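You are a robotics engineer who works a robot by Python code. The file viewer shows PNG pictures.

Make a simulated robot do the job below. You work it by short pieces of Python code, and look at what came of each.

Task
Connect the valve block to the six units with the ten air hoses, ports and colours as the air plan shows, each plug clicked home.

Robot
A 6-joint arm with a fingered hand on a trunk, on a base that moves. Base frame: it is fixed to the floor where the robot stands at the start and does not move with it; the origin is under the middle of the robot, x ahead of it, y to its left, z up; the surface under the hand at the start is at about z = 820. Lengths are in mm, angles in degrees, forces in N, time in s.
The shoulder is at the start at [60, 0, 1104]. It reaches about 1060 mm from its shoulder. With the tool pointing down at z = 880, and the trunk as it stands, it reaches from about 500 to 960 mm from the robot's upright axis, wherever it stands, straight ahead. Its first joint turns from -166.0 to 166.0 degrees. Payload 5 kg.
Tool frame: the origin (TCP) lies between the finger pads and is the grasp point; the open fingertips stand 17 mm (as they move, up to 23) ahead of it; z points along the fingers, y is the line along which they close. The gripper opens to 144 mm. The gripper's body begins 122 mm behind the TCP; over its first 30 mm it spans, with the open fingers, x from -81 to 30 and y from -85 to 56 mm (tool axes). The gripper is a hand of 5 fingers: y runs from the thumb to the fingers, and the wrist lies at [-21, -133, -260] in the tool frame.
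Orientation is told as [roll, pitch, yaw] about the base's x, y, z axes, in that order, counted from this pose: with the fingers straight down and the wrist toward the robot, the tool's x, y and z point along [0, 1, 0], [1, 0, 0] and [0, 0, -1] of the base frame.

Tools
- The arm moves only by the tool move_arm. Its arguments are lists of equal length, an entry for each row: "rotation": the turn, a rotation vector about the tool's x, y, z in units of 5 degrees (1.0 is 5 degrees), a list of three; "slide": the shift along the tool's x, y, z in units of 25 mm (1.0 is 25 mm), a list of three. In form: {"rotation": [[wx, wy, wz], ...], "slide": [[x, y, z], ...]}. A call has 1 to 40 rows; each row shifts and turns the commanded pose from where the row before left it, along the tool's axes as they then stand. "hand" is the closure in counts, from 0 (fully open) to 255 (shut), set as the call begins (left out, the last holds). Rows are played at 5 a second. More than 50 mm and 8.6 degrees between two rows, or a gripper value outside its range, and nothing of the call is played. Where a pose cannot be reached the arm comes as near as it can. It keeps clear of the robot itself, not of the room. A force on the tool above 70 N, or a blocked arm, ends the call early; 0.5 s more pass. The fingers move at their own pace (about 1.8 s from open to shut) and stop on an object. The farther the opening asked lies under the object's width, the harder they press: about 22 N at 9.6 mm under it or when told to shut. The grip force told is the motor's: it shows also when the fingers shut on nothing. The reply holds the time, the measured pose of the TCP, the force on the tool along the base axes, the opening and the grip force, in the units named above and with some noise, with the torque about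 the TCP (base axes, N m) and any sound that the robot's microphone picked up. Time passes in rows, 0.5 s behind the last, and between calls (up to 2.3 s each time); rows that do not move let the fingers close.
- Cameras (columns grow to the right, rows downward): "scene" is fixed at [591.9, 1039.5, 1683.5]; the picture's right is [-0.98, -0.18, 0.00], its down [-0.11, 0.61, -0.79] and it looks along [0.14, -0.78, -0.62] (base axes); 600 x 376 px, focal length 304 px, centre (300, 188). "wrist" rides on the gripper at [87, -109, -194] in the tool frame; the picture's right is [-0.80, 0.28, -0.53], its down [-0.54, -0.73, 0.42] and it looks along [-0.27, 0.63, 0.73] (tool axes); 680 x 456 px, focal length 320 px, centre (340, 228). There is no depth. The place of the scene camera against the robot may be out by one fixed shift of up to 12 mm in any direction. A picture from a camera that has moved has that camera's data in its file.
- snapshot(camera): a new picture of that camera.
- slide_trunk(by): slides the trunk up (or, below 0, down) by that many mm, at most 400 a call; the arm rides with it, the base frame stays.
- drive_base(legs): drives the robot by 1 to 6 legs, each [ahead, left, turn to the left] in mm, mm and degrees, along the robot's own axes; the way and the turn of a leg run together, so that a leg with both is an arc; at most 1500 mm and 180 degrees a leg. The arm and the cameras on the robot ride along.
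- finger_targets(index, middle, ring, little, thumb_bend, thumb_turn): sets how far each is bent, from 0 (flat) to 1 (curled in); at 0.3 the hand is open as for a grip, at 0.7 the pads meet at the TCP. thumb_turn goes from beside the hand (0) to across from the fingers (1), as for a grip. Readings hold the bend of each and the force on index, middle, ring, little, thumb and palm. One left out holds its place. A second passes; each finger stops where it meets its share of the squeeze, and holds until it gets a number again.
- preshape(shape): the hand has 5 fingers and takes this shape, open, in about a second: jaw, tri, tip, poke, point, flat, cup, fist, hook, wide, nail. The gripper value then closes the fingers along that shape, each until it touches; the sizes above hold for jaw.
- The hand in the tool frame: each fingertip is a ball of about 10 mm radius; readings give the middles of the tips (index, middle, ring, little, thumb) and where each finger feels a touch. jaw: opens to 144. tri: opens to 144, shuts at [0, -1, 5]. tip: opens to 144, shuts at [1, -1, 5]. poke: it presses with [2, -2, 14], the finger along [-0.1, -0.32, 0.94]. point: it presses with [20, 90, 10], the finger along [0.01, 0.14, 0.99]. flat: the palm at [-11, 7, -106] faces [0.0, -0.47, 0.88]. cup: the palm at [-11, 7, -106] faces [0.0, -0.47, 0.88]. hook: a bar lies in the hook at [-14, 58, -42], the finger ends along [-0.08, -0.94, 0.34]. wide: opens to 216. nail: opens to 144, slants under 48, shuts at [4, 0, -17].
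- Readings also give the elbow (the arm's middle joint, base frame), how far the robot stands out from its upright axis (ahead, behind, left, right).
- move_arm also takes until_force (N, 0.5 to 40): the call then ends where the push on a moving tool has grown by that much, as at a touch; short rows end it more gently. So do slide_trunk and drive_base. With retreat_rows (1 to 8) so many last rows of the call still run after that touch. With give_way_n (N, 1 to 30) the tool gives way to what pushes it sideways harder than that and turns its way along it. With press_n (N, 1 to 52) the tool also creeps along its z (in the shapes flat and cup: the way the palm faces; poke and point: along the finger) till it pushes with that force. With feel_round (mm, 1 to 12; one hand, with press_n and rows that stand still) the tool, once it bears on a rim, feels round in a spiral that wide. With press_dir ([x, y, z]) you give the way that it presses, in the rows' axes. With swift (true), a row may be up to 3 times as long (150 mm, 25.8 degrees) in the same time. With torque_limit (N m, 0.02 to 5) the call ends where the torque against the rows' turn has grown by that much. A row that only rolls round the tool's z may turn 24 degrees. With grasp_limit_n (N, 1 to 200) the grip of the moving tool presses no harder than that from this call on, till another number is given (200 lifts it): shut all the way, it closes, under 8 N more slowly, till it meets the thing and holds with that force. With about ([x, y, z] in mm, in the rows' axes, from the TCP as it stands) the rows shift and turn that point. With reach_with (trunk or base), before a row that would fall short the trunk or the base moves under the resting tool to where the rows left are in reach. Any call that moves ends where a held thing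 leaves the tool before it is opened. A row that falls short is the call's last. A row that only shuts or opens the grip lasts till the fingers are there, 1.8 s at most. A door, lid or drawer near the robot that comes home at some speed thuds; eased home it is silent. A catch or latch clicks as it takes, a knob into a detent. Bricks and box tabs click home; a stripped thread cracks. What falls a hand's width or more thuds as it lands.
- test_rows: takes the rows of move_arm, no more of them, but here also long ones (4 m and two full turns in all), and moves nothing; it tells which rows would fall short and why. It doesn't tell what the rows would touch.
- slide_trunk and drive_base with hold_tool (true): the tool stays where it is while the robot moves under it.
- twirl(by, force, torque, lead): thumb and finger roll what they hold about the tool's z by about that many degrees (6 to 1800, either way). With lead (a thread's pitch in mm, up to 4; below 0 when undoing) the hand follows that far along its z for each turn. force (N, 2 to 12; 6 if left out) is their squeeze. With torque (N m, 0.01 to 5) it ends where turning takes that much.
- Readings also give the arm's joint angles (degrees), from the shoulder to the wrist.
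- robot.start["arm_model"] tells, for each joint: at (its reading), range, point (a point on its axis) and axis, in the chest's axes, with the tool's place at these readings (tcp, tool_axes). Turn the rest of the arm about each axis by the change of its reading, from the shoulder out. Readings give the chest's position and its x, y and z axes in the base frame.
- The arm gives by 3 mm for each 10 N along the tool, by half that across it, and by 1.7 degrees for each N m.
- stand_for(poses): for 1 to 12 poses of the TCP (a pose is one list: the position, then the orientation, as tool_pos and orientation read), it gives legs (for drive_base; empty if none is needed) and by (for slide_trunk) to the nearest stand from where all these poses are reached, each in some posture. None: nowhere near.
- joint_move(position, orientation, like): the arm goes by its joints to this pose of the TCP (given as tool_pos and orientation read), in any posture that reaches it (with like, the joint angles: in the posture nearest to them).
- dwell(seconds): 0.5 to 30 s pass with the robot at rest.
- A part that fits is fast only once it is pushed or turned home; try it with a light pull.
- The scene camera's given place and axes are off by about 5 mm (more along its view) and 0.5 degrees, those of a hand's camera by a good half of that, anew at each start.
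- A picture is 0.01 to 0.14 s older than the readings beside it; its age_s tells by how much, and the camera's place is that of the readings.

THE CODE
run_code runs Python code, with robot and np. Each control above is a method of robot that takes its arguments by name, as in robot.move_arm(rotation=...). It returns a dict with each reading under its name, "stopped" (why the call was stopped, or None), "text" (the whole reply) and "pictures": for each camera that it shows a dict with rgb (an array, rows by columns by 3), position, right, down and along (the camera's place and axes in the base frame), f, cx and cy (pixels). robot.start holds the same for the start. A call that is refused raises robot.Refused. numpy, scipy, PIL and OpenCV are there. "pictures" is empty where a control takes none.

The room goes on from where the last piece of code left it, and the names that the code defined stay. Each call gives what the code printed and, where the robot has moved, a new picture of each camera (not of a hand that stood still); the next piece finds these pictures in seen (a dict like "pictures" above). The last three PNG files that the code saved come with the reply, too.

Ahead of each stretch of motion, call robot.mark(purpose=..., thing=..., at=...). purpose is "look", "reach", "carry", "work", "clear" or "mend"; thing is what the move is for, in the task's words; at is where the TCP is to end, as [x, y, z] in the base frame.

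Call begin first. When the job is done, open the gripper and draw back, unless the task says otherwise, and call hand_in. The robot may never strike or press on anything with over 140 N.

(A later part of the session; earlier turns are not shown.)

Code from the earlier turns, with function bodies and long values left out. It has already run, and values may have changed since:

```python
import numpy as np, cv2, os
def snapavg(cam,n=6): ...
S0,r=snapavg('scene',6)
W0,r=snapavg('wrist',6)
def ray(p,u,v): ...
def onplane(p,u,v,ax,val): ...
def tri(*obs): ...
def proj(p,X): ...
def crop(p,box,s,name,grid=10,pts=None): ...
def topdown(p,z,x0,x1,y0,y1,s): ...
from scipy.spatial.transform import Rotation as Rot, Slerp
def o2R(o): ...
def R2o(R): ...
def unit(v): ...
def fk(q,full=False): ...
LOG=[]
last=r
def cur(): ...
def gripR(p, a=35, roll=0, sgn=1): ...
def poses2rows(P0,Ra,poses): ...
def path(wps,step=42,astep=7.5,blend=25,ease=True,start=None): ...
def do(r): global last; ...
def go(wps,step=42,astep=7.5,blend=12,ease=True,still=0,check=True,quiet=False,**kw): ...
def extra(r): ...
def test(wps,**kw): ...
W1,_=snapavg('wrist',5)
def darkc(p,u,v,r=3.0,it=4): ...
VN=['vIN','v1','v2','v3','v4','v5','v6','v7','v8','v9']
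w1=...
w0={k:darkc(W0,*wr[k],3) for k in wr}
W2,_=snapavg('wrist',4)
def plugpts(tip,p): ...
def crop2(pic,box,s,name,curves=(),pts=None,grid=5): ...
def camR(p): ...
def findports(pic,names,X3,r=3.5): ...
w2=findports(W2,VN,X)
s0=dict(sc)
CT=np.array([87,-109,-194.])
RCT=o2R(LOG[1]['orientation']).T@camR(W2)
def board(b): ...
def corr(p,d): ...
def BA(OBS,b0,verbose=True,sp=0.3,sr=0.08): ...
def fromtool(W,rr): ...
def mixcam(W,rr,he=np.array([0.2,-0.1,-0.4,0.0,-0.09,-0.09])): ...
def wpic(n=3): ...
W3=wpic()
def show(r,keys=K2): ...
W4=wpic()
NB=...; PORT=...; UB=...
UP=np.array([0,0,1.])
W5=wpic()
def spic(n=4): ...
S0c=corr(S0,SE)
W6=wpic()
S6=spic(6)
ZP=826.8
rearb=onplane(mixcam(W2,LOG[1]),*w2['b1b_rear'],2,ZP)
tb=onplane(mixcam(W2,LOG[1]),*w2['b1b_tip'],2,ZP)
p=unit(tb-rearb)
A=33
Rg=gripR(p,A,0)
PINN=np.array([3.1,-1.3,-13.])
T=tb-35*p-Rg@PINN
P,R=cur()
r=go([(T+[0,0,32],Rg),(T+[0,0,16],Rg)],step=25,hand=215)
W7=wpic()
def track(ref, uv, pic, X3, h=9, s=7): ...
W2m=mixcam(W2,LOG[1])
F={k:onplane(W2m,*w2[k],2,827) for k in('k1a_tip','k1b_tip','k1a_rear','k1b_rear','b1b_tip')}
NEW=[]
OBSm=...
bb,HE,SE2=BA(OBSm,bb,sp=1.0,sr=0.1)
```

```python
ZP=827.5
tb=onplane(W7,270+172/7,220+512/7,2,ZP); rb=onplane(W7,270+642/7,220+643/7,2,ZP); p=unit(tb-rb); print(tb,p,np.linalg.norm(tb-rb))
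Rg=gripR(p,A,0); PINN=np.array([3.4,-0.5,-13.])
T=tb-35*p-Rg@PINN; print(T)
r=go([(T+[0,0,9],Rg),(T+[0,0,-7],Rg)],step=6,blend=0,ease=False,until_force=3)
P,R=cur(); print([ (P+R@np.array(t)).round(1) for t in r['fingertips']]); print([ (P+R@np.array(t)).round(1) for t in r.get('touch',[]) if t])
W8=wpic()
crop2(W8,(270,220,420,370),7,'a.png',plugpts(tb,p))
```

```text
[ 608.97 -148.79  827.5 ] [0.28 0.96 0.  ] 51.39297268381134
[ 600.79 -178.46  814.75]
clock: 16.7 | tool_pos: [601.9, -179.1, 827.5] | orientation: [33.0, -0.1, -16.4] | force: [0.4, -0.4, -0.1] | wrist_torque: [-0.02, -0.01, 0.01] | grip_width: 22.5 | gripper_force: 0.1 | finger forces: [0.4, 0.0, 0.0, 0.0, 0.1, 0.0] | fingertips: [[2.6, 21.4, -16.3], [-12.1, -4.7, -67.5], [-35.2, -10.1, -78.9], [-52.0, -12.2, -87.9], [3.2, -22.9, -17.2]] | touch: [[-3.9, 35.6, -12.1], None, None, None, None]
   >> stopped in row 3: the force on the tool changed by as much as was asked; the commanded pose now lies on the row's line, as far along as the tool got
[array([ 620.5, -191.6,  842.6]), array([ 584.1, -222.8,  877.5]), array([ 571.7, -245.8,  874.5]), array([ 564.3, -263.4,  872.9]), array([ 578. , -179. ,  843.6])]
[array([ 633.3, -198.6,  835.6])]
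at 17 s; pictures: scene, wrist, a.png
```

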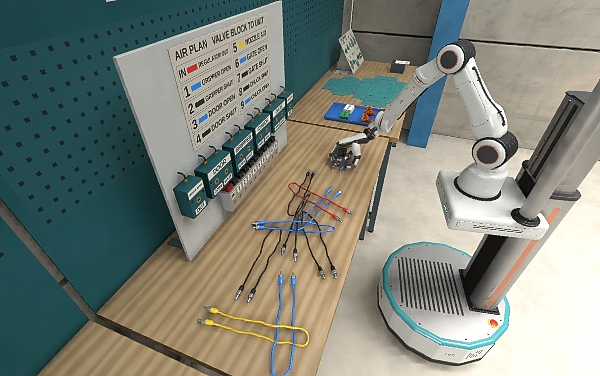

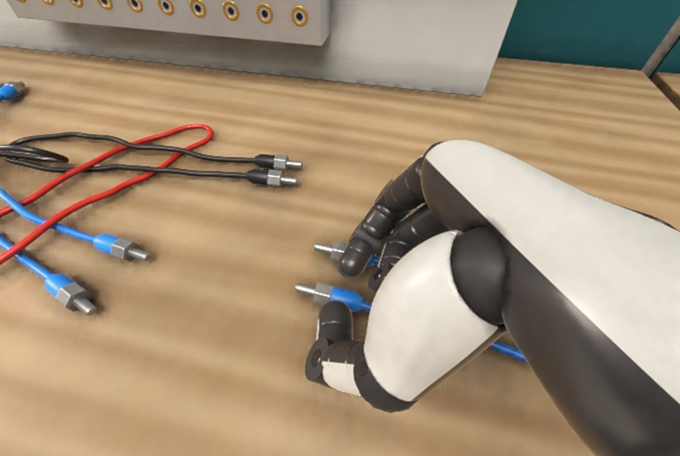

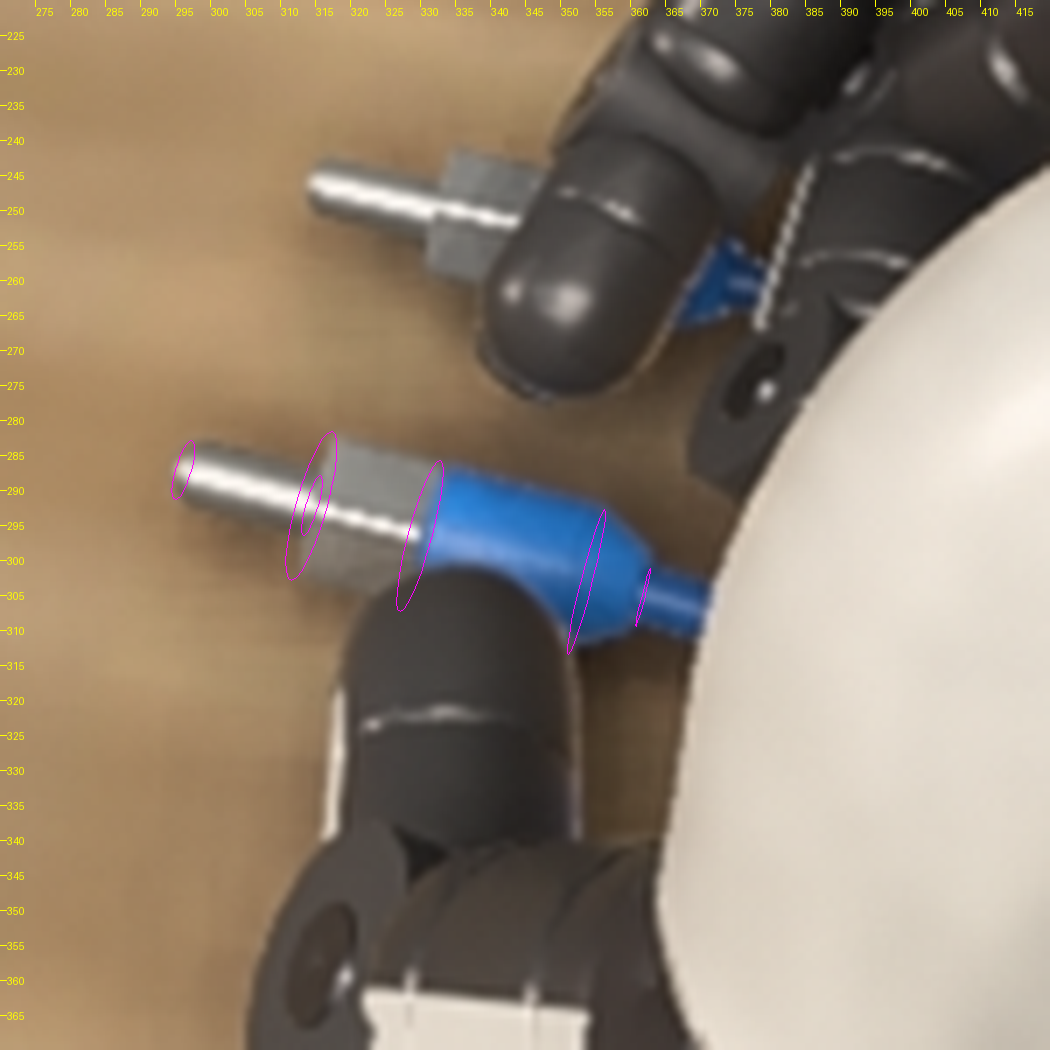

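```python
ta=onplane(W8,270+308/7,220+182/7,2,ZP); print(ta)
yv=Rg[:,1]; G=tb-35*p; print('neighbour offset',(ta-tb)@yv)
r=go([(G+[0,0,20]-6*yv+3*p,Rg),(G+[0,0,38]-24*yv,Rg)],step=12,hand=125,still=1); print(r['bend'])
P,R=cur(); print([ (P+R@np.array(t)).round(1) for t in r['fingertips']])
W9=wpic()
crop2(W9,(250,180,450,420),4,'a.png',plugpts(tb,p))
```

```text
[ 647.67 -160.33  827.5 ]
neighbour offset 40.38164051487482
clock: 18.1 | tool_pos: [574.6, -175.5, 863.4] | orientation: [33.0, -0.1, -16.5] | force: [0.2, -0.6, 0.3] | wrist_torque: [0.0, 0.02, 0.0] | grip_width: 73.0 | gripper_force: 0.1 | finger forces: [0.0, 0.0, 0.1, 0.0, 0.0, 0.0] | fingertips: [[0.0, 47.1, 6.3], [-12.1, -4.7, -67.5], [-35.2, -10.1, -78.9], [-52.0, -12.2, -87.9], [-0.4, -47.9, 3.5]]
[0.49, 0.93, 0.95, 0.96, 0.5, 1.0]
[array([ 620.7, -185.6,  858.2]), array([ 556.7, -219.1,  913.4]), array([ 544.2, -242.1,  910.4]), array([ 536.8, -259.7,  908.8]), array([ 529.1, -160.4,  860.2])]
at 18 s; pictures: scene, wrist, a.png
```

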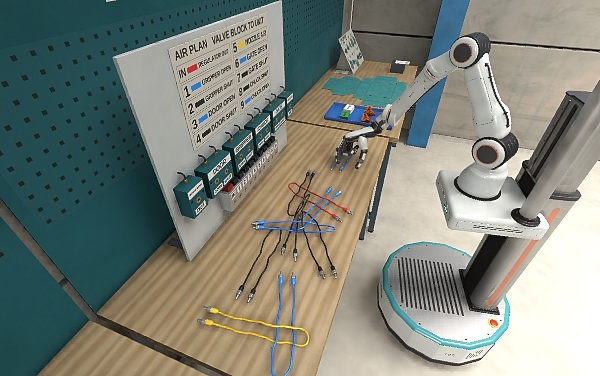

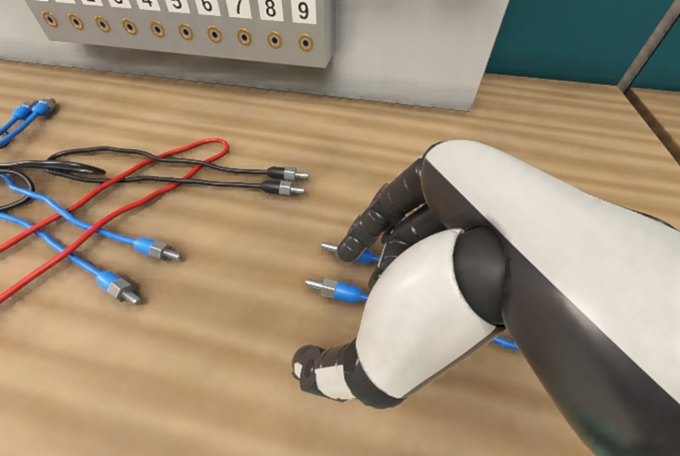

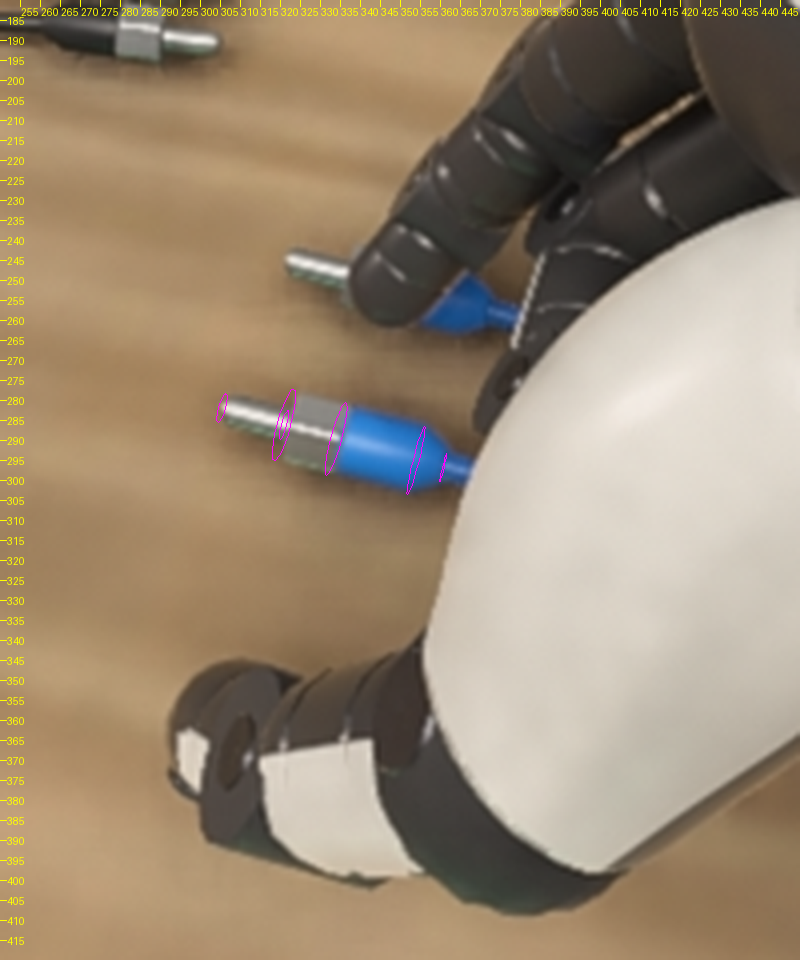

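```python
Gf=G.copy(); Gf[2]=840; Gf=Gf-2*p
r=go([(Gf-27*yv+[0,0,8],Rg),(Gf-27*yv,Rg),(Gf+1*yv,Rg)],step=12,blend=6)
r=go([(T+[0,0,22],Rg),(T+[0,0,16],Rg)],step=6,hand=212,still=2)
r=go([(T+[0,0,-7],Rg)],step=5,blend=0,ease=False,until_force=3)
P,R=cur(); print([ (P+R@np.array(t)).round(1) for t in r['fingertips']]); print([ (P+R@np.array(t)).round(1) for t in r.get('touch',[]) if t])
W8=wpic()
crop2(W8,(270,200,420,370),6,'a.png',plugpts(tb,p))
```

```text
clock: 19.7 | tool_pos: [599.9, -183.8, 841.1] | orientation: [33.1, 0.1, -16.3] | force: [-0.3, 0.2, 0.6] | wrist_torque: [-0.02, 0.01, 0.06] | grip_width: 72.6 | gripper_force: 0.1 | finger forces: [0.2, 0.0, 0.0, 0.0, 0.1, 0.0] | fingertips: [[0.0, 47.1, 6.3], [-12.1, -4.7, -67.5], [-35.2, -10.1, -78.9], [-52.0, -12.2, -87.9], [-0.4, -47.9, 3.5]]
clock: 21.5 | tool_pos: [600.5, -177.8, 830.7] | orientation: [32.6, -0.1, -16.3] | force: [0.8, 0.2, -0.2] | mean force: [-0.3, -0.49, 0.08] | wrist_torque: [0.0, -0.01, 0.0] | grip_width: 25.1 | gripper_force: 0.2 | finger forces: [0.0, 0.0, 0.0, 0.0, 0.0, 0.0] | fingertips: [[4.2, 22.5, -15.7], [-12.7, -5.0, -68.1], [-35.2, -10.1, -78.9], [-52.0, -12.2, -87.9], [3.6, -25.2, -17.8]]
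clock: 23.0 | tool_pos: [599.8, -178.3, 816.2] | orientation: [33.1, 0.1, -16.4] | force: [0.1, -0.2, 0.4] | wrist_torque: [-0.03, 0.01, -0.01] | grip_width: 25.2 | gripper_force: 0.1 | finger forces: [0.7, 0.1, 0.1, 0.0, 1.1, 0.1] | fingertips: [[4.2, 22.5, -15.7], [-11.9, -6.0, -67.0], [-35.7, -9.4, -78.9], [-52.0, -12.2, -87.9], [3.5, -23.7, -17.2]] | touch: [[-2.5, 14.7, -7.1], None, None, None, [-4.3, -27.2, -8.4]]
   >> stopped in row 5: the force on the tool changed by as much as was asked; the commanded pose now lies on the row's line, as far along as the tool got
[array([ 620. , -189.5,  831.6]), array([ 581. , -221.3,  865.8]), array([ 570.3, -245.7,  862.8]), array([ 562.3, -262.7,  861.5]), array([ 575.3, -177.8,  832.6])]
[array([ 612.2, -188.2,  820.8]), array([ 571.4, -178.5,  820.9])]
at 23 s; pictures: scene, wrist, a.png
```

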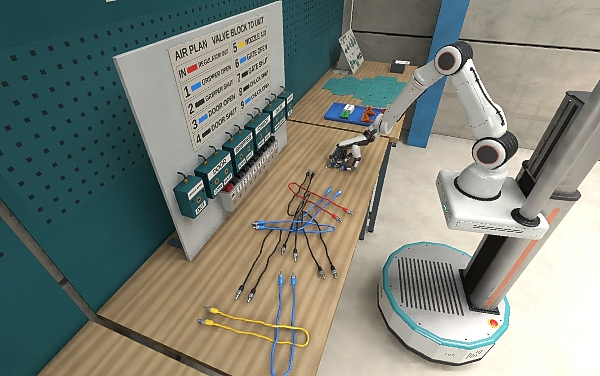

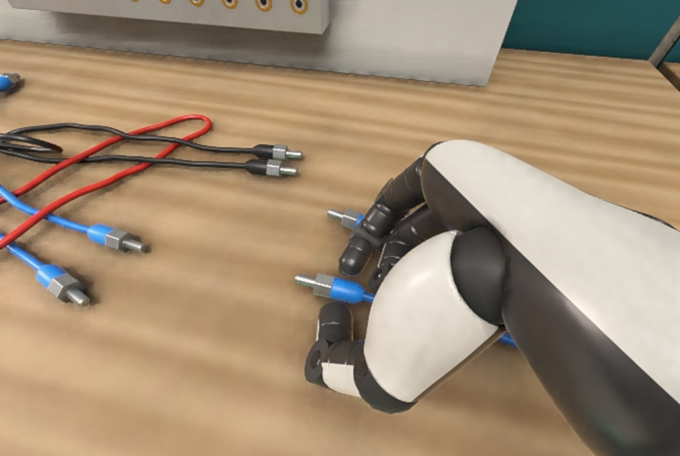

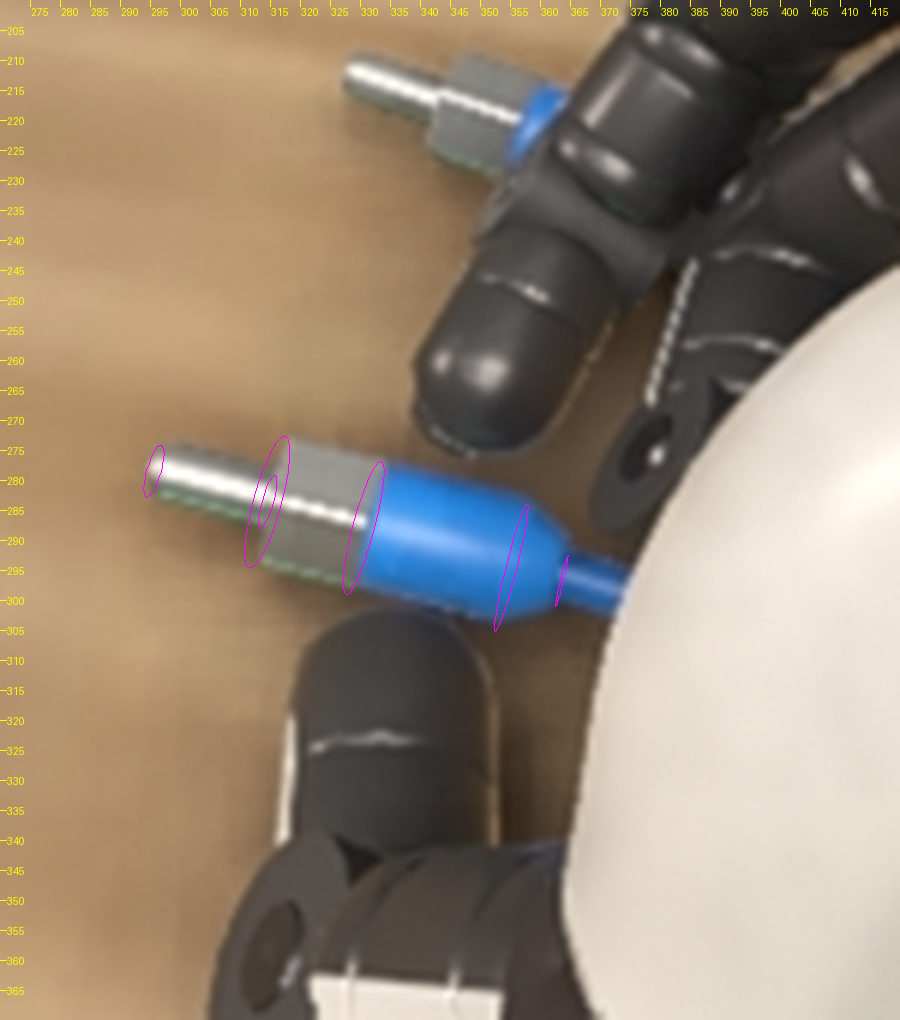

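```python
r=do(robot.move_arm(rotation=[[0,0,0]]*4,slide=[[0,0,0]]*4,hand=255,press_n=2,press_dir=(cur()[1].T@[0,0,-1.]).tolist())); show(r); print(extra(r))
P,R=cur(); print([ (P+R@np.array(t)).round(1) for t in r['fingertips']]); print([ (P+R@np.array(t)).round(1) for t in r.get('touch',[]) if t])
W10=wpic()
crop2(W10,(270,220,400,350),8,'a.png',plugpts(tb,p))
```

```text
clock: 24.3 | tool_pos: [599.7, -178.7, 816.2] | orientation: [33.1, 0.1, -16.4] | force: [-0.4, -0.2, 1.3] | mean force: [-0.26, 0.1, 1.97] | wrist_torque: [-0.01, -0.01, -0.02] | grip_width: 11.4 | gripper_force: 11.1 | finger forces: [14.8, 0.1, 0.0, 0.0, 14.0, 0.0] | fingertips: [[5.1, 13.8, -17.0], [-11.9, -6.8, -71.9], [-34.3, -10.0, -83.7], [-50.6, -10.5, -92.0], [4.2, -17.5, -19.0]] | touch: [[7.0, 6.4, -12.2], None, None, None, [7.3, -9.3, -10.8]]

[array([ 611.6, -187.4,  833.2]), array([ 579.4, -224. ,  869.9]), array([ 569.2, -247.3,  867.6]), array([ 563.6, -264.6,  865.7]), array([ 581. , -180.3,  834.4])]
[array([ 605.6, -181.3,  830.2]), array([ 590.9, -175.9,  829.3])]
at 24 s; pictures: scene, wrist, a.png
```

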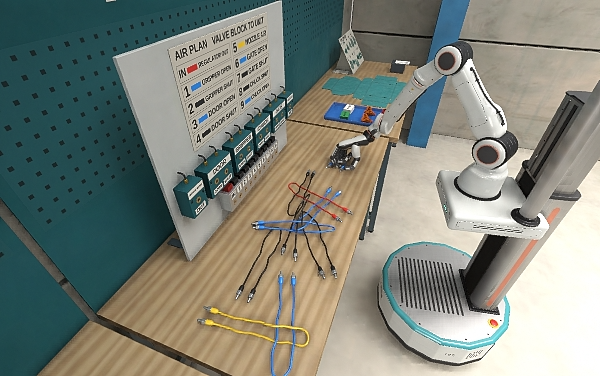

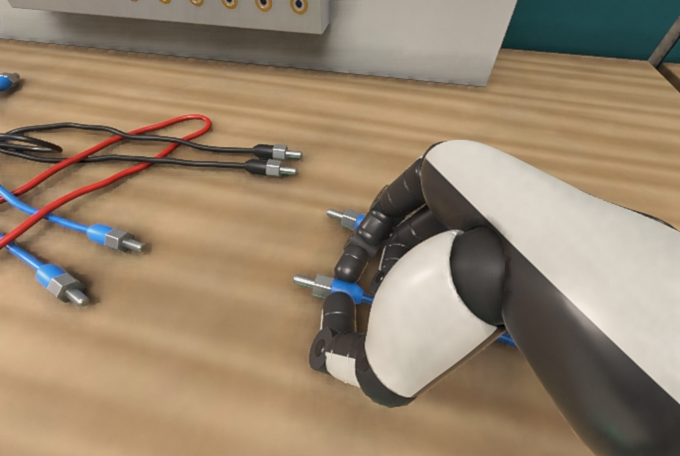

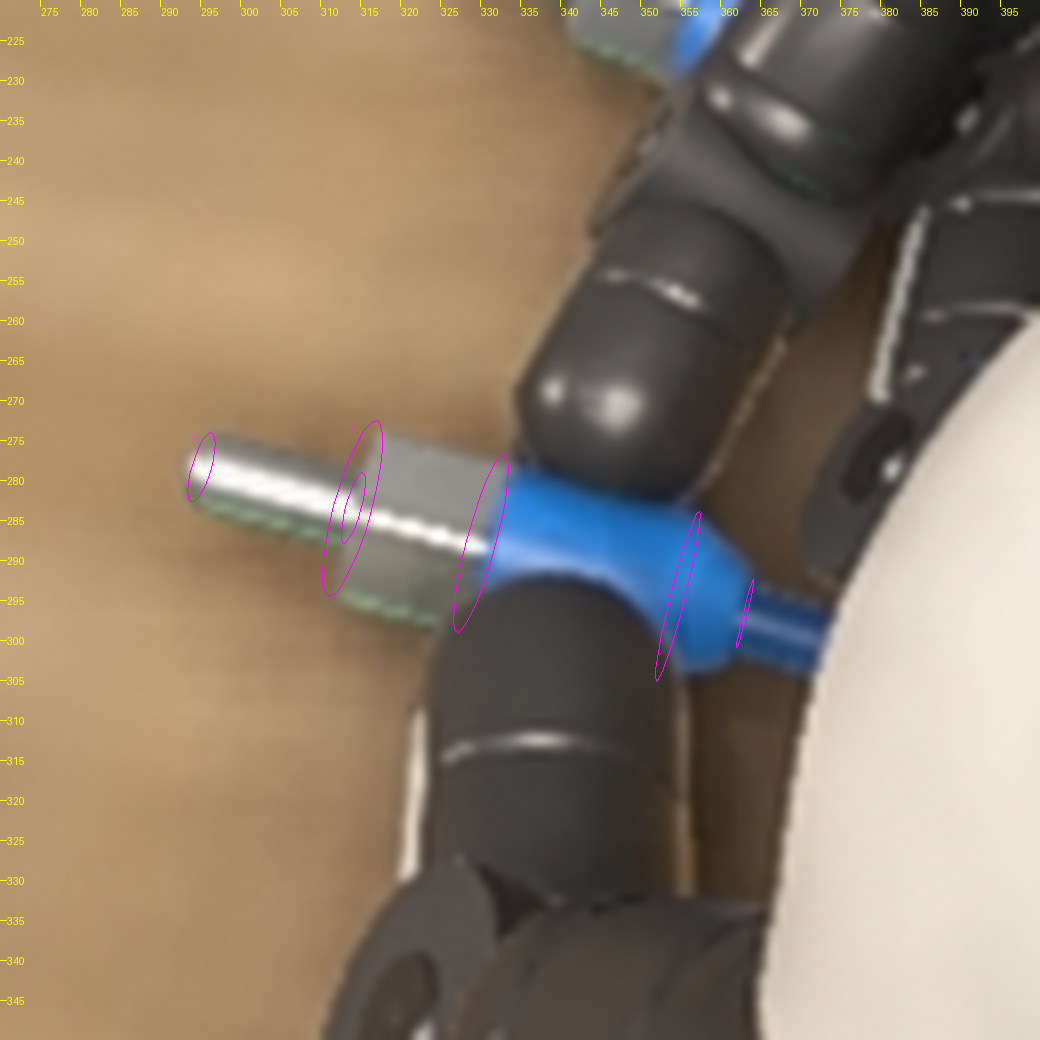

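```python
robot.mark(purpose='carry',thing='blue hose plug to valve port 9',at=(PORT['v9']-22*NB-10*UP).round().tolist())
P,R=cur()
tipT=R.T@(onplane(W10,270+188/8,220+465/8,2,ZP)-P); dirT=R.T@p; print(tipT,dirT)
r=go([(P+[0,0,8],R),(P+[0,0,45],R)],step=12,blend=0)
W11=wpic(); P,R=cur()
crop2(W11,(270,220,400,350),8,'a.png',plugpts(P+R@tipT,R@dirT))
```

```text
[33.04  0.28  8.05] [ 0.84 -0.    0.55]
clock: 25.7 | tool_pos: [601.0, -177.9, 860.4] | orientation: [33.1, 0.1, -16.4] | force: [-0.2, 0.3, -0.1] | wrist_torque: [-0.01, -0.01, 0.0] | grip_width: 7.6 | gripper_force: 10.0 | finger forces: [7.8, 0.0, 0.0, 0.0, 7.6, 0.0] | fingertips: [[4.8, 12.4, -16.4], [-11.7, -2.8, -83.6], [-34.9, -7.3, -91.9], [-52.1, -7.7, -99.6], [3.2, -15.2, -17.5]] | touch: [[3.8, 6.3, -11.2], None, None, None, [4.5, -7.5, -11.3]]
at 26 s; pictures: scene, wrist, a.png
```

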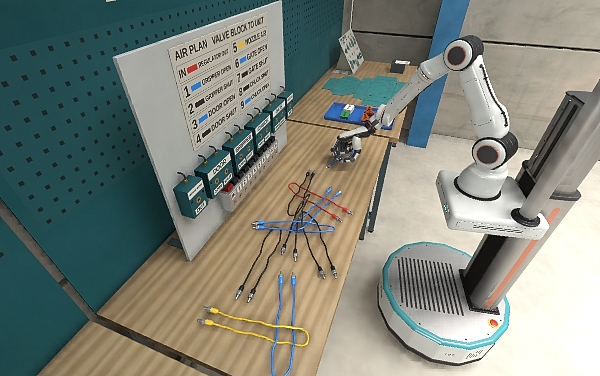

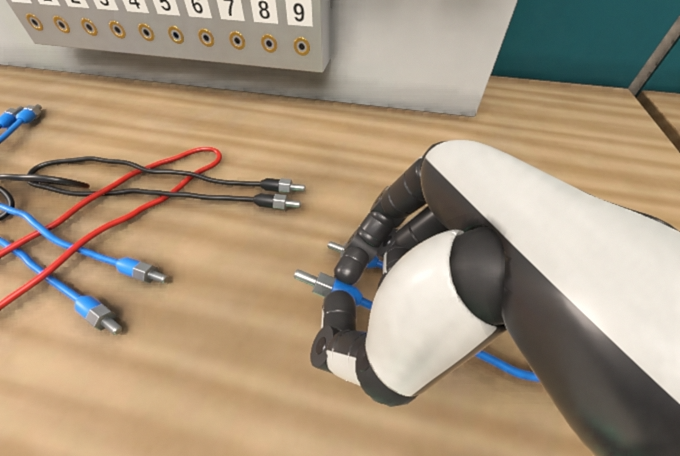

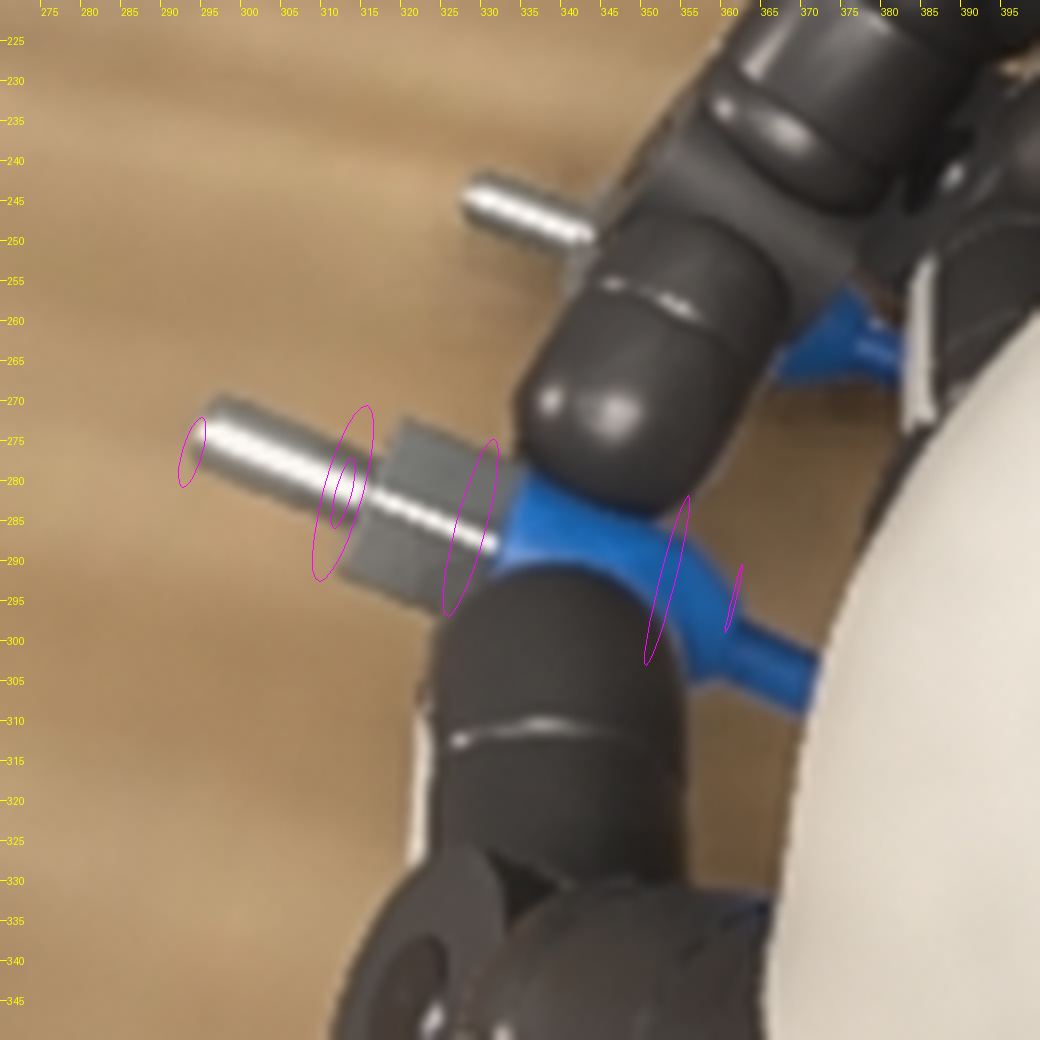

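```python
def bn(Pw): return np.array([(np.asarray(Pw)-PORT['v9'])@NB,(np.asarray(Pw)-PORT['v9'])@UB,Pw[2]])
print('board foot',bn(onplane(W2,470,127.5,2,820)),bn(onplane(W2,330,117,2,820)))
def onboard(pic,u,v,off=0):
    o,d=ray(pic,u,v); return o+d*((PORT['v9']+off*NB-o)@NB)/(d@NB)
W0m=mixcam(W0,robot.start)
for nm,(a,b) in {'gate TL':(930,132),'gate TR':(1213,425),'gate BL':(791,368),'gate BR':(1041,620),'chuck BR':(738,320),'noz TL':(1256,470),'noz BR':(1210,790),'block BR':(711,665),'block TR':(796,535)}.items(): print(nm,bn(onboard(W0m,150+a/5,b/5)))
for off in (40,50,60): print(off,'gate back top',bn(onboard(W0m,150+1259/5,378/5,off)), 'fit',bn(onboard(W0m,150+1255/5,220/5,off)))
# camera in the tool frame, fixed
CAMT=corr({'position':CT,'right':RCT[:,0],'down':RCT[:,1],'along':RCT[:,2],'f':W0['f'],'cx':340,'cy':228},np.array([0.3,-0.3,-0.5,-0.03,-0.1,-0.1]))
def inT(pic): q=dict(CAMT); q['rgb']=pic['rgb']; return q
t0=onplane(CAMT,270+188/8,220+465/8,1,-1.0); r0=onplane(CAMT,270+755/8,220+625/8,1,-1.0); print('before',t0,r0,unit(t0-r0),np.linalg.norm(t0-r0))
t1=onplane(CAMT,270+195/8,220+420/8,1,-.7); r1=onplane(CAMT,270+735/8,220+655/8,1,-.7); print('after',t1,r1,unit(t1-r1),np.linalg.norm(t1-r1))
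S11=spic(8); P,R=cur()
crop2(S11,(325,150,355,178),30,'b.png',[np.array([P+R@t1,P+R@r1])],grid=0)
crop2(inT(W11),(280,255,380,325),12,'a.png',plugpts(t1,t1-r1))
```

```text
board foot [  55.67 -241.09  820.  ] [ 54.44 -42.1  820.  ]
gate TL [  -0.      9.39 1125.23]
gate TR [   0.   -123.45 1125.65]
gate BL [   0.      9.15 1024.65]
gate BR [  -0.   -122.79 1023.7 ]
chuck BR [   0.     35.11 1023.19]
noz TL [   0.   -144.56 1125.6 ]
noz BR [   0.   -216.78 1023.14]
block BR [ -0.   -26.86 889.61]
block TR [  0.   -26.55 971.48]
40 gate back top [  40.   -123.3  1131.27] fit [  40.    -87.61 1166.34]
50 gate back top [  50.   -122.94 1127.15] fit [  50.    -86.65 1162.81]
60 gate back top [  60.   -122.59 1123.03] fit [  60.    -85.7  1159.28]
before [33.2  -1.    5.76] [-11.11  -1.   -21.84] [0.85 0.   0.53] 52.21183807464488
after [36.2  -0.7  -1.25] [-13.62  -0.7  -15.43] [0.96 0.   0.27] 51.8038778783701
at 26 s; pictures: b.png, a.png
```

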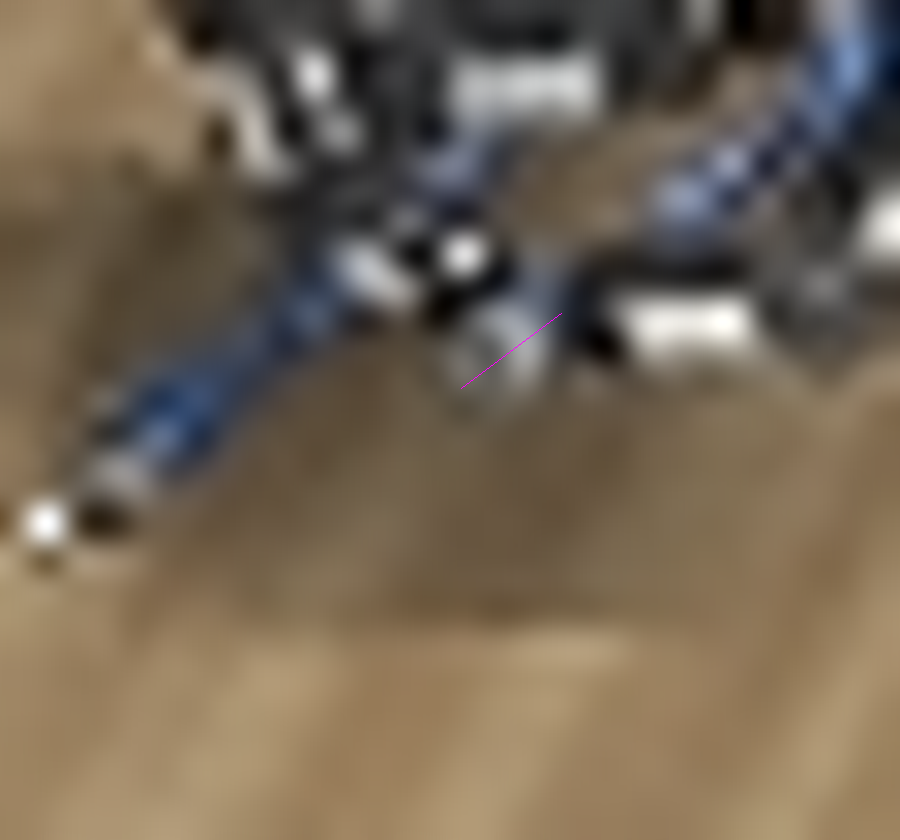

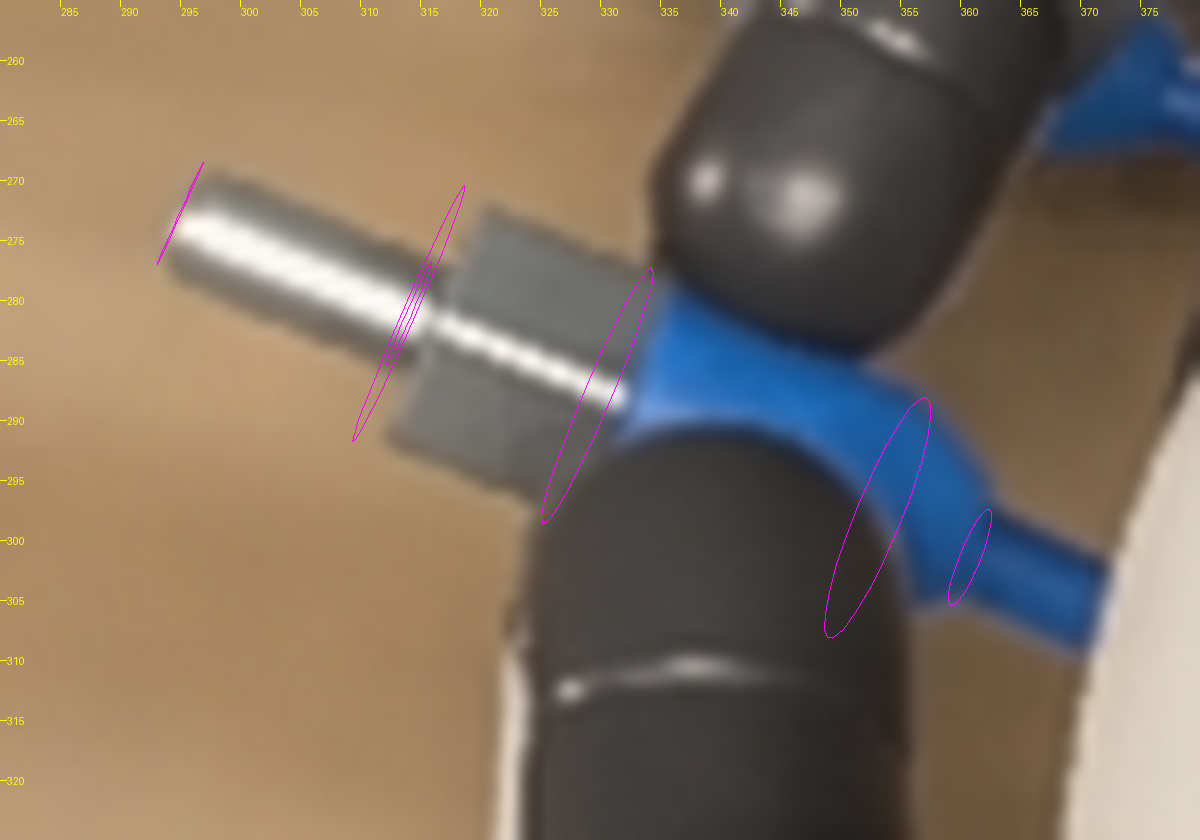

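```python
def plugpts(tip,p):
    p=unit(p);a=unit(np.cross(p,[0,0.3,1.]));b=np.cross(p,a);out=[]
    for s,rr in((0.7,3.2),(17,3.2),(17,8),(28.5,8),(46,7.5),(52,3)):
        th=np.linspace(0,2*np.pi,25); out.append(tip-p*s+rr*(np.outer(np.cos(th),a)+np.outer(np.sin(th),b)))
    return out
def insPose(port,tipT,dirT,stand,roll=0,extra_tilt=0):
    a=np.degrees(np.arctan2(dirT[2],dirT[0])); yaw=np.arcsin(unit(dirT)[1])
    R=gripR(NB,a+extra_tilt,roll)
    if abs(yaw)>1e-4:
        d0=np.array([np.cos(np.radians(a)),0,np.sin(np.radians(a))]); R=R@Rot.from_rotvec(unit(np.cross(unit(dirT),d0))*abs(yaw)).as_matrix()
    return port-stand*NB-R@tipT,R
tipT,dirT=t1,unit(t1-r1)
Ti,Ri=insPose(PORT['gaO'],tipT,dirT,45,0,1)
robot.mark(purpose='carry',thing='blue hose plug to GATE OPEN',at=(Ti+62*NB).round().tolist())
print(Ti,R2o(Ri)); print(test([(Ti,Ri),(Ti+70*NB,Ri)]))
r=go([(Ti,Ri)],step=28,astep=6); print(r['joint angles'])
W12=wpic()
crop2(inT(W12),(200,190,400,350),6,'a.png',plugpts(tipT,dirT),pts=[proj(W12,PORT[k]) for k in('gaO','gaS','chS')])
```

```text
[ 828.28 -144.57 1059.49] [  16.88    0.   -101.04]
would fall short: row 5, 6, 7, 8 (row 5: the arm can't take that pose from this posture; short by 4.0 mm and 1.0 degrees; no clear posture reaches the last pose from here; it does with the base 100.0 mm ahead and 0.0 to the left; it does with the tool turned by [16.0, -25.0, 6.0] degrees about the base axes; with reach_with the robot looks for a place from which the rows are in reach)
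fingertips at the last pose, as now bent (base frame): [[894.0, -171.0, 1076.0], [862.0, -148.0, 1135.0], [839.0, -140.0, 1137.0], [820.0, -135.0, 1139.0], [897.0, -143.0, 1077.0]]
clock: 28.0 | tool_pos: [687.6, -166.4, 935.5] | orientation: [27.5, 3.1, -48.6] | force: [0.3, -0.5, -0.2] | wrist_torque: [-0.02, -0.02, 0.01] | grip_width: 6.2 | gripper_force: 9.8 | finger forces: [9.3, 0.0, 0.0, 0.1, 9.1, 0.0] | fingertips: [[4.7, 13.1, -15.9], [-12.3, -2.7, -84.0], [-36.2, -5.8, -93.7], [-52.0, -8.4, -100.8], [4.4, -16.4, -18.2]] | touch: [[3.5, 5.8, -11.1], None, None, None, [2.8, -8.1, -10.6]]
   >> out of reach, approached as far as the arm can: row 7 (row 7: the arm can't take that pose from this posture; short by 17.0 mm and 5.0 degrees)
[20.7, 19.2, 0.0, 115.5, 47.8, 5.4, -11.2]
at 28 s; pictures: scene, wrist, a.png
```

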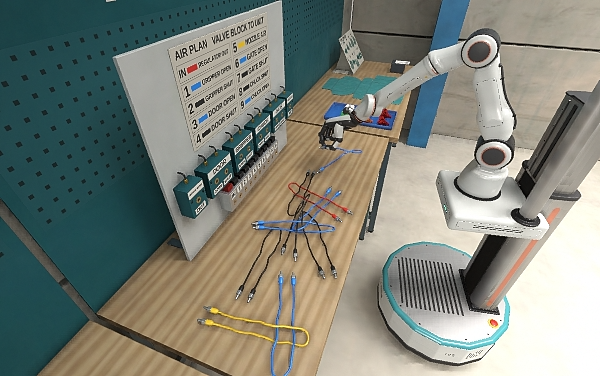

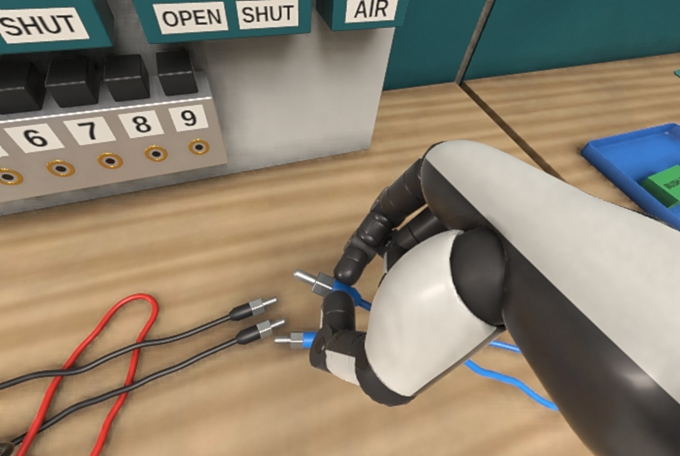

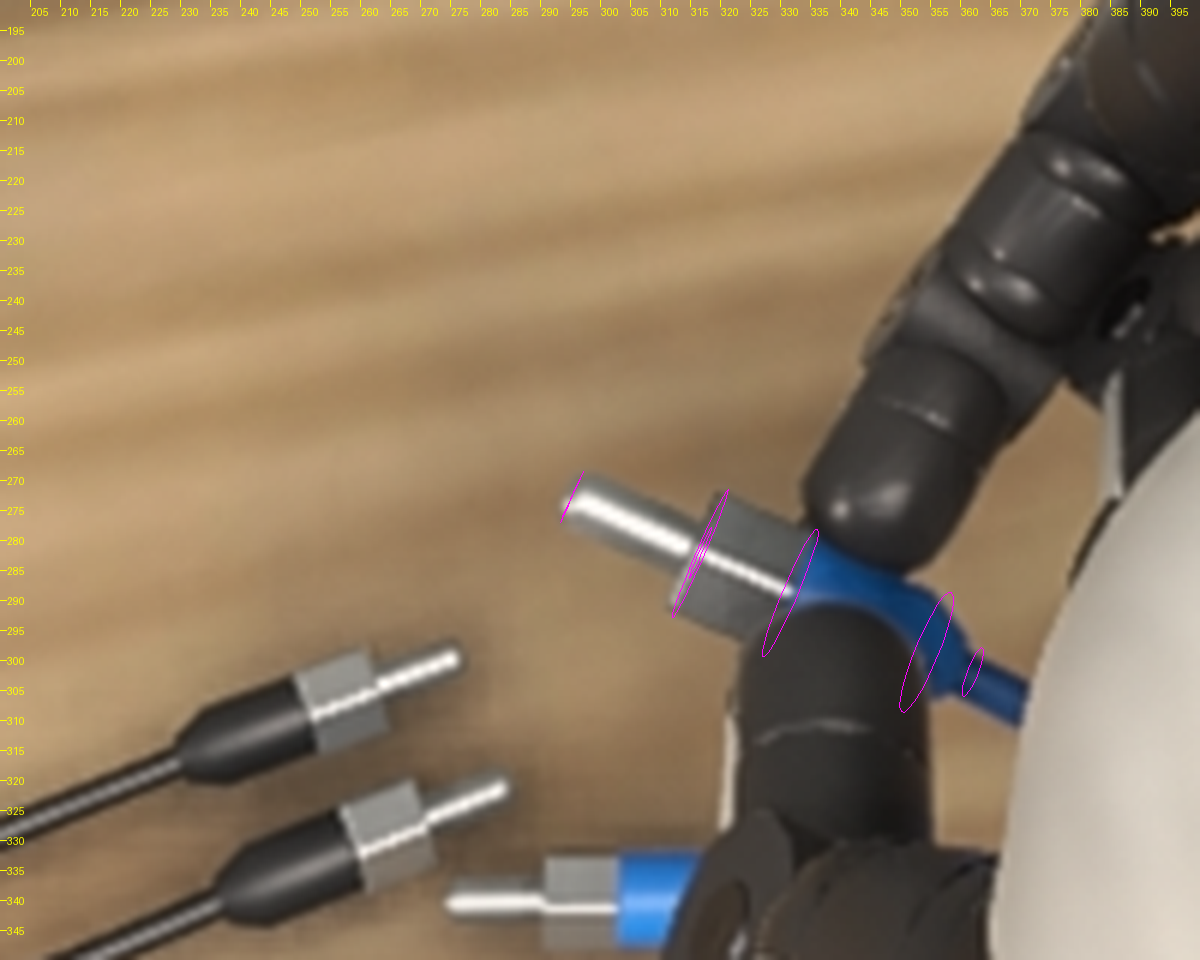

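```python
_,Rt0,pts0=fk([0]*7,True); P00=fk([0]*7)[0]
SH=np.array([59.6,0.2,0.3]); EL=pts0[3]-pts0[1]; FA=pts0[5]-pts0[3]
WT=Rt0.T@(pts0[5]-P00); print('wrist in tool',WT,EL,FA)
def Rz(a): return Rot.from_euler('z',a,degrees=True).as_matrix()
def Ry(a): return Rot.from_euler('y',a,degrees=True).as_matrix()
L1=np.hypot(EL[0],EL[2]);L2=np.hypot(FA[0],FA[2]);A1=np.degrees(np.arctan2(EL[0],EL[2]));A2=np.degrees(np.arctan2(FA[0],FA[2]))
def stand_now():
    C=np.array(last['chest axes']).T; return np.array(last['chest position'],float),np.degrees(np.arctan2(C[1,0],C[0,0]))
def fk2(q,st,full=False):
    Rb=Rz(st[1]); R1=Rb@Rz(-q[0])@Ry(q[1]); s=st[0]+Rb@SH; e=s+R1@EL; R2=R1@Ry(q[3]); w=e+R2@FA
    R=R2@Rz(q[4])@Ry(q[5])@Rz(q[6])@Rt0; P=w-R@WT
    return (P,R,s,e,w) if full else (P,R)
def ik(P,R,st,flip=1):
    Rb=Rz(st[1]); w=Rb.T@(P+R@WT-st[0])-SH; rr=np.hypot(w[0],w[1]); D=np.hypot(rr,w[2])
    if D>L1+L2-1: return None
    q0=-np.degrees(np.arctan2(w[1],w[0])); b=np.degrees(np.arccos(np.clip((D*D-L1*L1-L2*L2)/(2*L1*L2),-1,1)))
    g=np.degrees(np.arctan2(L2*np.sin(np.radians(b)),L1+L2*np.cos(np.radians(b))))
    q1=np.degrees(np.arctan2(rr,w[2]))-g-A1; q3=b+A1-A2
    M=(Rb@Rz(-q0)@Ry(q1+q3)).T@R@Rt0.T
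    a,bb_,c=Rot.from_matrix(M).as_euler('ZYZ',degrees=True)
    if flip<0: a,bb_,c=(a+360)%360-180,-bb_,(c+360)%360-180
    return np.array([q0,q1,0,q3,a,bb_,c])
st=stand_now(); P,R=cur(); print(ik(P,R,st),last['joint angles'],fk2(last['joint angles'],st)[0],P)
for l in LOG[:3]: print(ik(np.array(l['tool_pos']),o2R(l['orientation']),st),l['joint angles'])
def wb(n,u,z): q=PORT['v9']+n*NB+u*UB; q[2]=z; return q
def mkst(n,u,h=-11.04,z=1104): return wb(n,u,z),h
print('origin',bn([0,0,0]),'edge',bn(onplane(W0m,0,236,2,820)),bn(onplane(W0m,270,440,2,820)),bn(onplane(S0c,312,376,2,820)),bn(onplane(S0c,389,138,2,820)))
print('left seam',bn(onplane(S0c,97,316,2,820)),bn(onplane(S0c,215,368,2,820)),'board left',bn(onplane(S0c,190,261,2,820)),'leg',bn(onplane(S0c,361.5,239,2,0)),bn(onplane(S0c,370.5,232,2,0)))
for s_ in (mkst(-790,100),mkst(-790,200),mkst(-790,300),mkst(-790,200,z=1170)):
    print('stand',bn(s_[0]))
    for k in('noz','gaO','reg','v9','vIN'):
        for roll in(0,30,-30):
            T_,R_=insPose(PORT[k],tipT,dirT,-17,roll,3); print('  ',k,roll,bn(T_+R_@WT).round(0),ik(T_,R_,s_))
```

```text
wrist in tool [ -21.32 -133.32 -260.16] [ 39.09   0.04 353.69] [-39.29   0.06 410.21]
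[ 20.77  19.5    0.   115.51  51.93   4.64 -12.59] [20.7, 19.2, 0.0, 115.5, 47.8, 5.4, -11.2] [ 684.26 -163.67  935.38] [ 687.6 -166.4  935.5]
[ 38.36  32.33   0.   105.1   74.55  43.51 -70.71] [38.3, 32.1, 0.0, 105.2, 61.1, 50.7, -83.9]
[ 38.4   36.45   0.   107.7   84.24  40.91 -80.29] [38.3, 36.1, 0.0, 108.0, 72.0, 47.6, -92.8]
[ 38.31  38.7    0.   107.41  86.64  40.41 -83.61] [38.2, 38.2, 0.0, 107.7, 74.3, 47.0, -95.7]
origin [-920.22  -43.42    0.  ] edge [-472.52  116.68  820.  ] [-471.48 -354.57  820.  ] [-460.47  802.94  820.  ] [-467.3  -506.57  820.  ]
left seam [188.76 879.19 820.  ] [-218.52  875.39  820.  ] board left [ 55.47 613.32 820.  ] leg [-422.28 -460.48    0.  ] [-470.58 -552.97    0.  ]
stand [-790.  100. 1104.]
   noz 0 [-122.  -48. 1298.] [ 13.67  32.54   0.    74.68 -40.83  53.18 102.17]
   noz 30 [-122. -179. 1334.] [24.62 40.17  0.   57.5  -1.41 65.21 76.28]
   noz -30 [-122.   48. 1201.] [  4.94  35.18   0.    84.64 -80.86  62.19 131.11]
   gaO 0 [-122.  107. 1298.] [ -0.6   29.47   0.    79.39 -43.62  61.13 115.43]
   gaO 30 [-122.  -24. 1334.] [11.56 30.5   0.   72.73 -5.82 60.46 91.09]
   gaO -30 [-122.  202. 1201.] [ -9.49  36.14   0.    83.08 -74.54  74.59 133.35]
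   reg 0 [-122.  686. 1298.] None
   reg 30 [-122.  555. 1334.] None
   reg -30 [-122.  782. 1201.] None
   v9 0 [-121.  133. 1143.] [ -3.05  39.53   0.    86.52 -52.1   51.12 132.54]
   v9 30 [-121.    2. 1179.] [ 9.19 37.7   0.   83.93 -8.5  42.47 96.79]
   v9 -30 [-121.  228. 1046.] [-11.85  50.44   0.    82.99 -77.31  72.97 148.19]
   vIN 0 [-121.  510. 1143.] [-33.94  62.63   0.    45.39 -40.38  83.2  139.39]
   vIN 30 [-121.  379. 1179.] [-24.61  46.38   0.    69.17 -16.81  55.23 133.63]
   vIN -30 [-121.  606. 1046.] None
stand [-790.  200. 1104.]
   noz 0 [-122.  -48. 1298.] [ 22.17  38.29   0.    65.58 -36.45  50.67  91.38]
   noz 30 [-122. -179. 1334.] [31.9  53.77  0.   34.49  0.9  74.59 68.49]
   noz -30 [-122.   48. 1201.] [ 14.07  37.78   0.    80.39 -83.61  54.5  127.92]
   gaO 0 [-122.  107. 1298.] [  8.74  30.69   0.    77.53 -42.33  55.55 107.31]
   gaO 30 [-122.  -24. 1334.] [20.24 35.75  0.   64.58 -2.88 62.71 81.2 ]
   gaO -30 [-122.  202. 1201.] [ -0.17  34.84   0.    85.2  -78.78  66.52 132.21]
   reg 0 [-122.  686. 1298.] None
   reg 30 [-122.  555. 1334.] [-30.24  49.32   0.    42.21 -14.93  79.83 132.28]
   reg -30 [-122.  782. 1201.] None
   v9 0 [-121.  133. 1143.] [  6.33  39.95   0.    85.8  -53.28  45.26 126.05]
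   v9 30 [-121.    2. 1179.] [18.05 41.4   0.   77.71 -4.6  44.1  85.28]
   v9 -30 [-121.  228. 1046.] [ -2.62  48.78   0.    86.18 -83.91  66.19 148.64]
   vIN 0 [-121.  510. 1143.] [-26.97  51.33   0.    65.81 -43.35  72.11 140.7 ]
   vIN 30 [-121.  379. 1179.] [-16.38  40.47   0.    79.28 -16.12  49.13 126.28]
   vIN -30 [-121.  606. 1046.] [-33.64  69.84   0.    46.02 -63.63  95.75 137.88]
stand [-790.  300. 1104.]
   noz 0 [-122.  -48. 1298.] [ 29.75  48.14   0.    49.23 -29.99  52.02  78.83]
   noz 30 [-122. -179. 1334.] None
   noz -30 [-122.   48. 1201.] [ 22.54  43.04   0.    71.59 -83.85  47.34 122.33]
   gaO 0 [-122.  107. 1298.] [ 17.64  34.75   0.    71.21 -39.1   51.69  97.48]
   gaO 30 [-122.  -24. 1334.] [28.06 45.06  0.   49.43 -0.28 68.34 72.51]
   gaO -30 [-122.  202. 1201.] [  9.16  36.05   0.    83.23 -82.33  58.64 129.87]
   reg 0 [-122.  686. 1298.] [-32.37  54.02   0.    39.08 -40.36  93.6  128.55]
   reg 30 [-122.  555. 1334.] [-22.72  38.06   0.    60.91 -14.2   70.74 126.72]
   reg -30 [-122.  782. 1201.] None
   v9 0 [-121.  133. 1143.] [ 15.38  42.74   0.    80.96 -51.82  40.58 117.03]
   v9 30 [-121.    2. 1179.] [26.11 47.91  0.   66.52 -1.12 48.43 75.01]
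   v9 -30 [-121.  228. 1046.] [  6.76  49.25   0.    85.28 -90.11  59.57 147.77]
   vIN 0 [-121.  510. 1143.] [-19.02  44.68   0.    77.57 -46.78  63.62 139.33]
   vIN 30 [-121.  379. 1179.] [ -7.39  37.28   0.    84.64 -14.32  45.01 116.89]
   vIN -30 [-121.  606. 1046.] [-26.62  59.32   0.    66.03 -67.11  86.3  143.97]
stand [-790.  200. 1170.]
   noz 0 [-122.  -48. 1298.] [ 22.17  40.99   0.    70.55 -40.82  44.67  97.87]
   noz 30 [-122. -179. 1334.] [31.9  52.87  0.   45.25  0.96 64.73 68.32]
   noz -30 [-122.   48. 1201.] [ 14.07  42.76   0.    82.14 -88.46  54.03 136.2 ]
   gaO 0 [-122.  107. 1298.] [  8.74  33.97   0.    81.99 -46.45  50.01 114.11]
   gaO 30 [-122.  -24. 1334.] [20.24 37.74  0.   70.7  -3.14 54.61 81.7 ]
   gaO -30 [-122.  202. 1201.] [ -0.17  40.02   0.    86.91 -81.82  65.35 139.65]
   reg 0 [-122.  686. 1298.] None
   reg 30 [-122.  555. 1334.] [-30.24  49.51   0.    51.07 -15.55  71.09 134.73]
   reg -30 [-122.  782. 1201.] None
   v9 0 [-121.  133. 1143.] [  6.33  46.03   0.    85.94 -58.72  41.77 133.55]
   v9 30 [-121.    2. 1179.] [18.05 46.63  0.   78.87 -5.23 37.74 86.12]
   v9 -30 [-121.  228. 1046.] [ -2.62  56.21   0.    83.72 -86.12  65.76 154.06]
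   vIN 0 [-121.  510. 1143.] [-26.97  56.77   0.    65.98 -44.76  68.09 144.84]
   vIN 30 [-121.  379. 1179.] [-16.38  45.76   0.    80.42 -17.94  42.98 128.9 ]
   vIN -30 [-121.  606. 1046.] [-33.64  77.32   0.    41.58 -63.39  94.39 140.62]
at 28 s; pictures: none, as the robot has not moved
```

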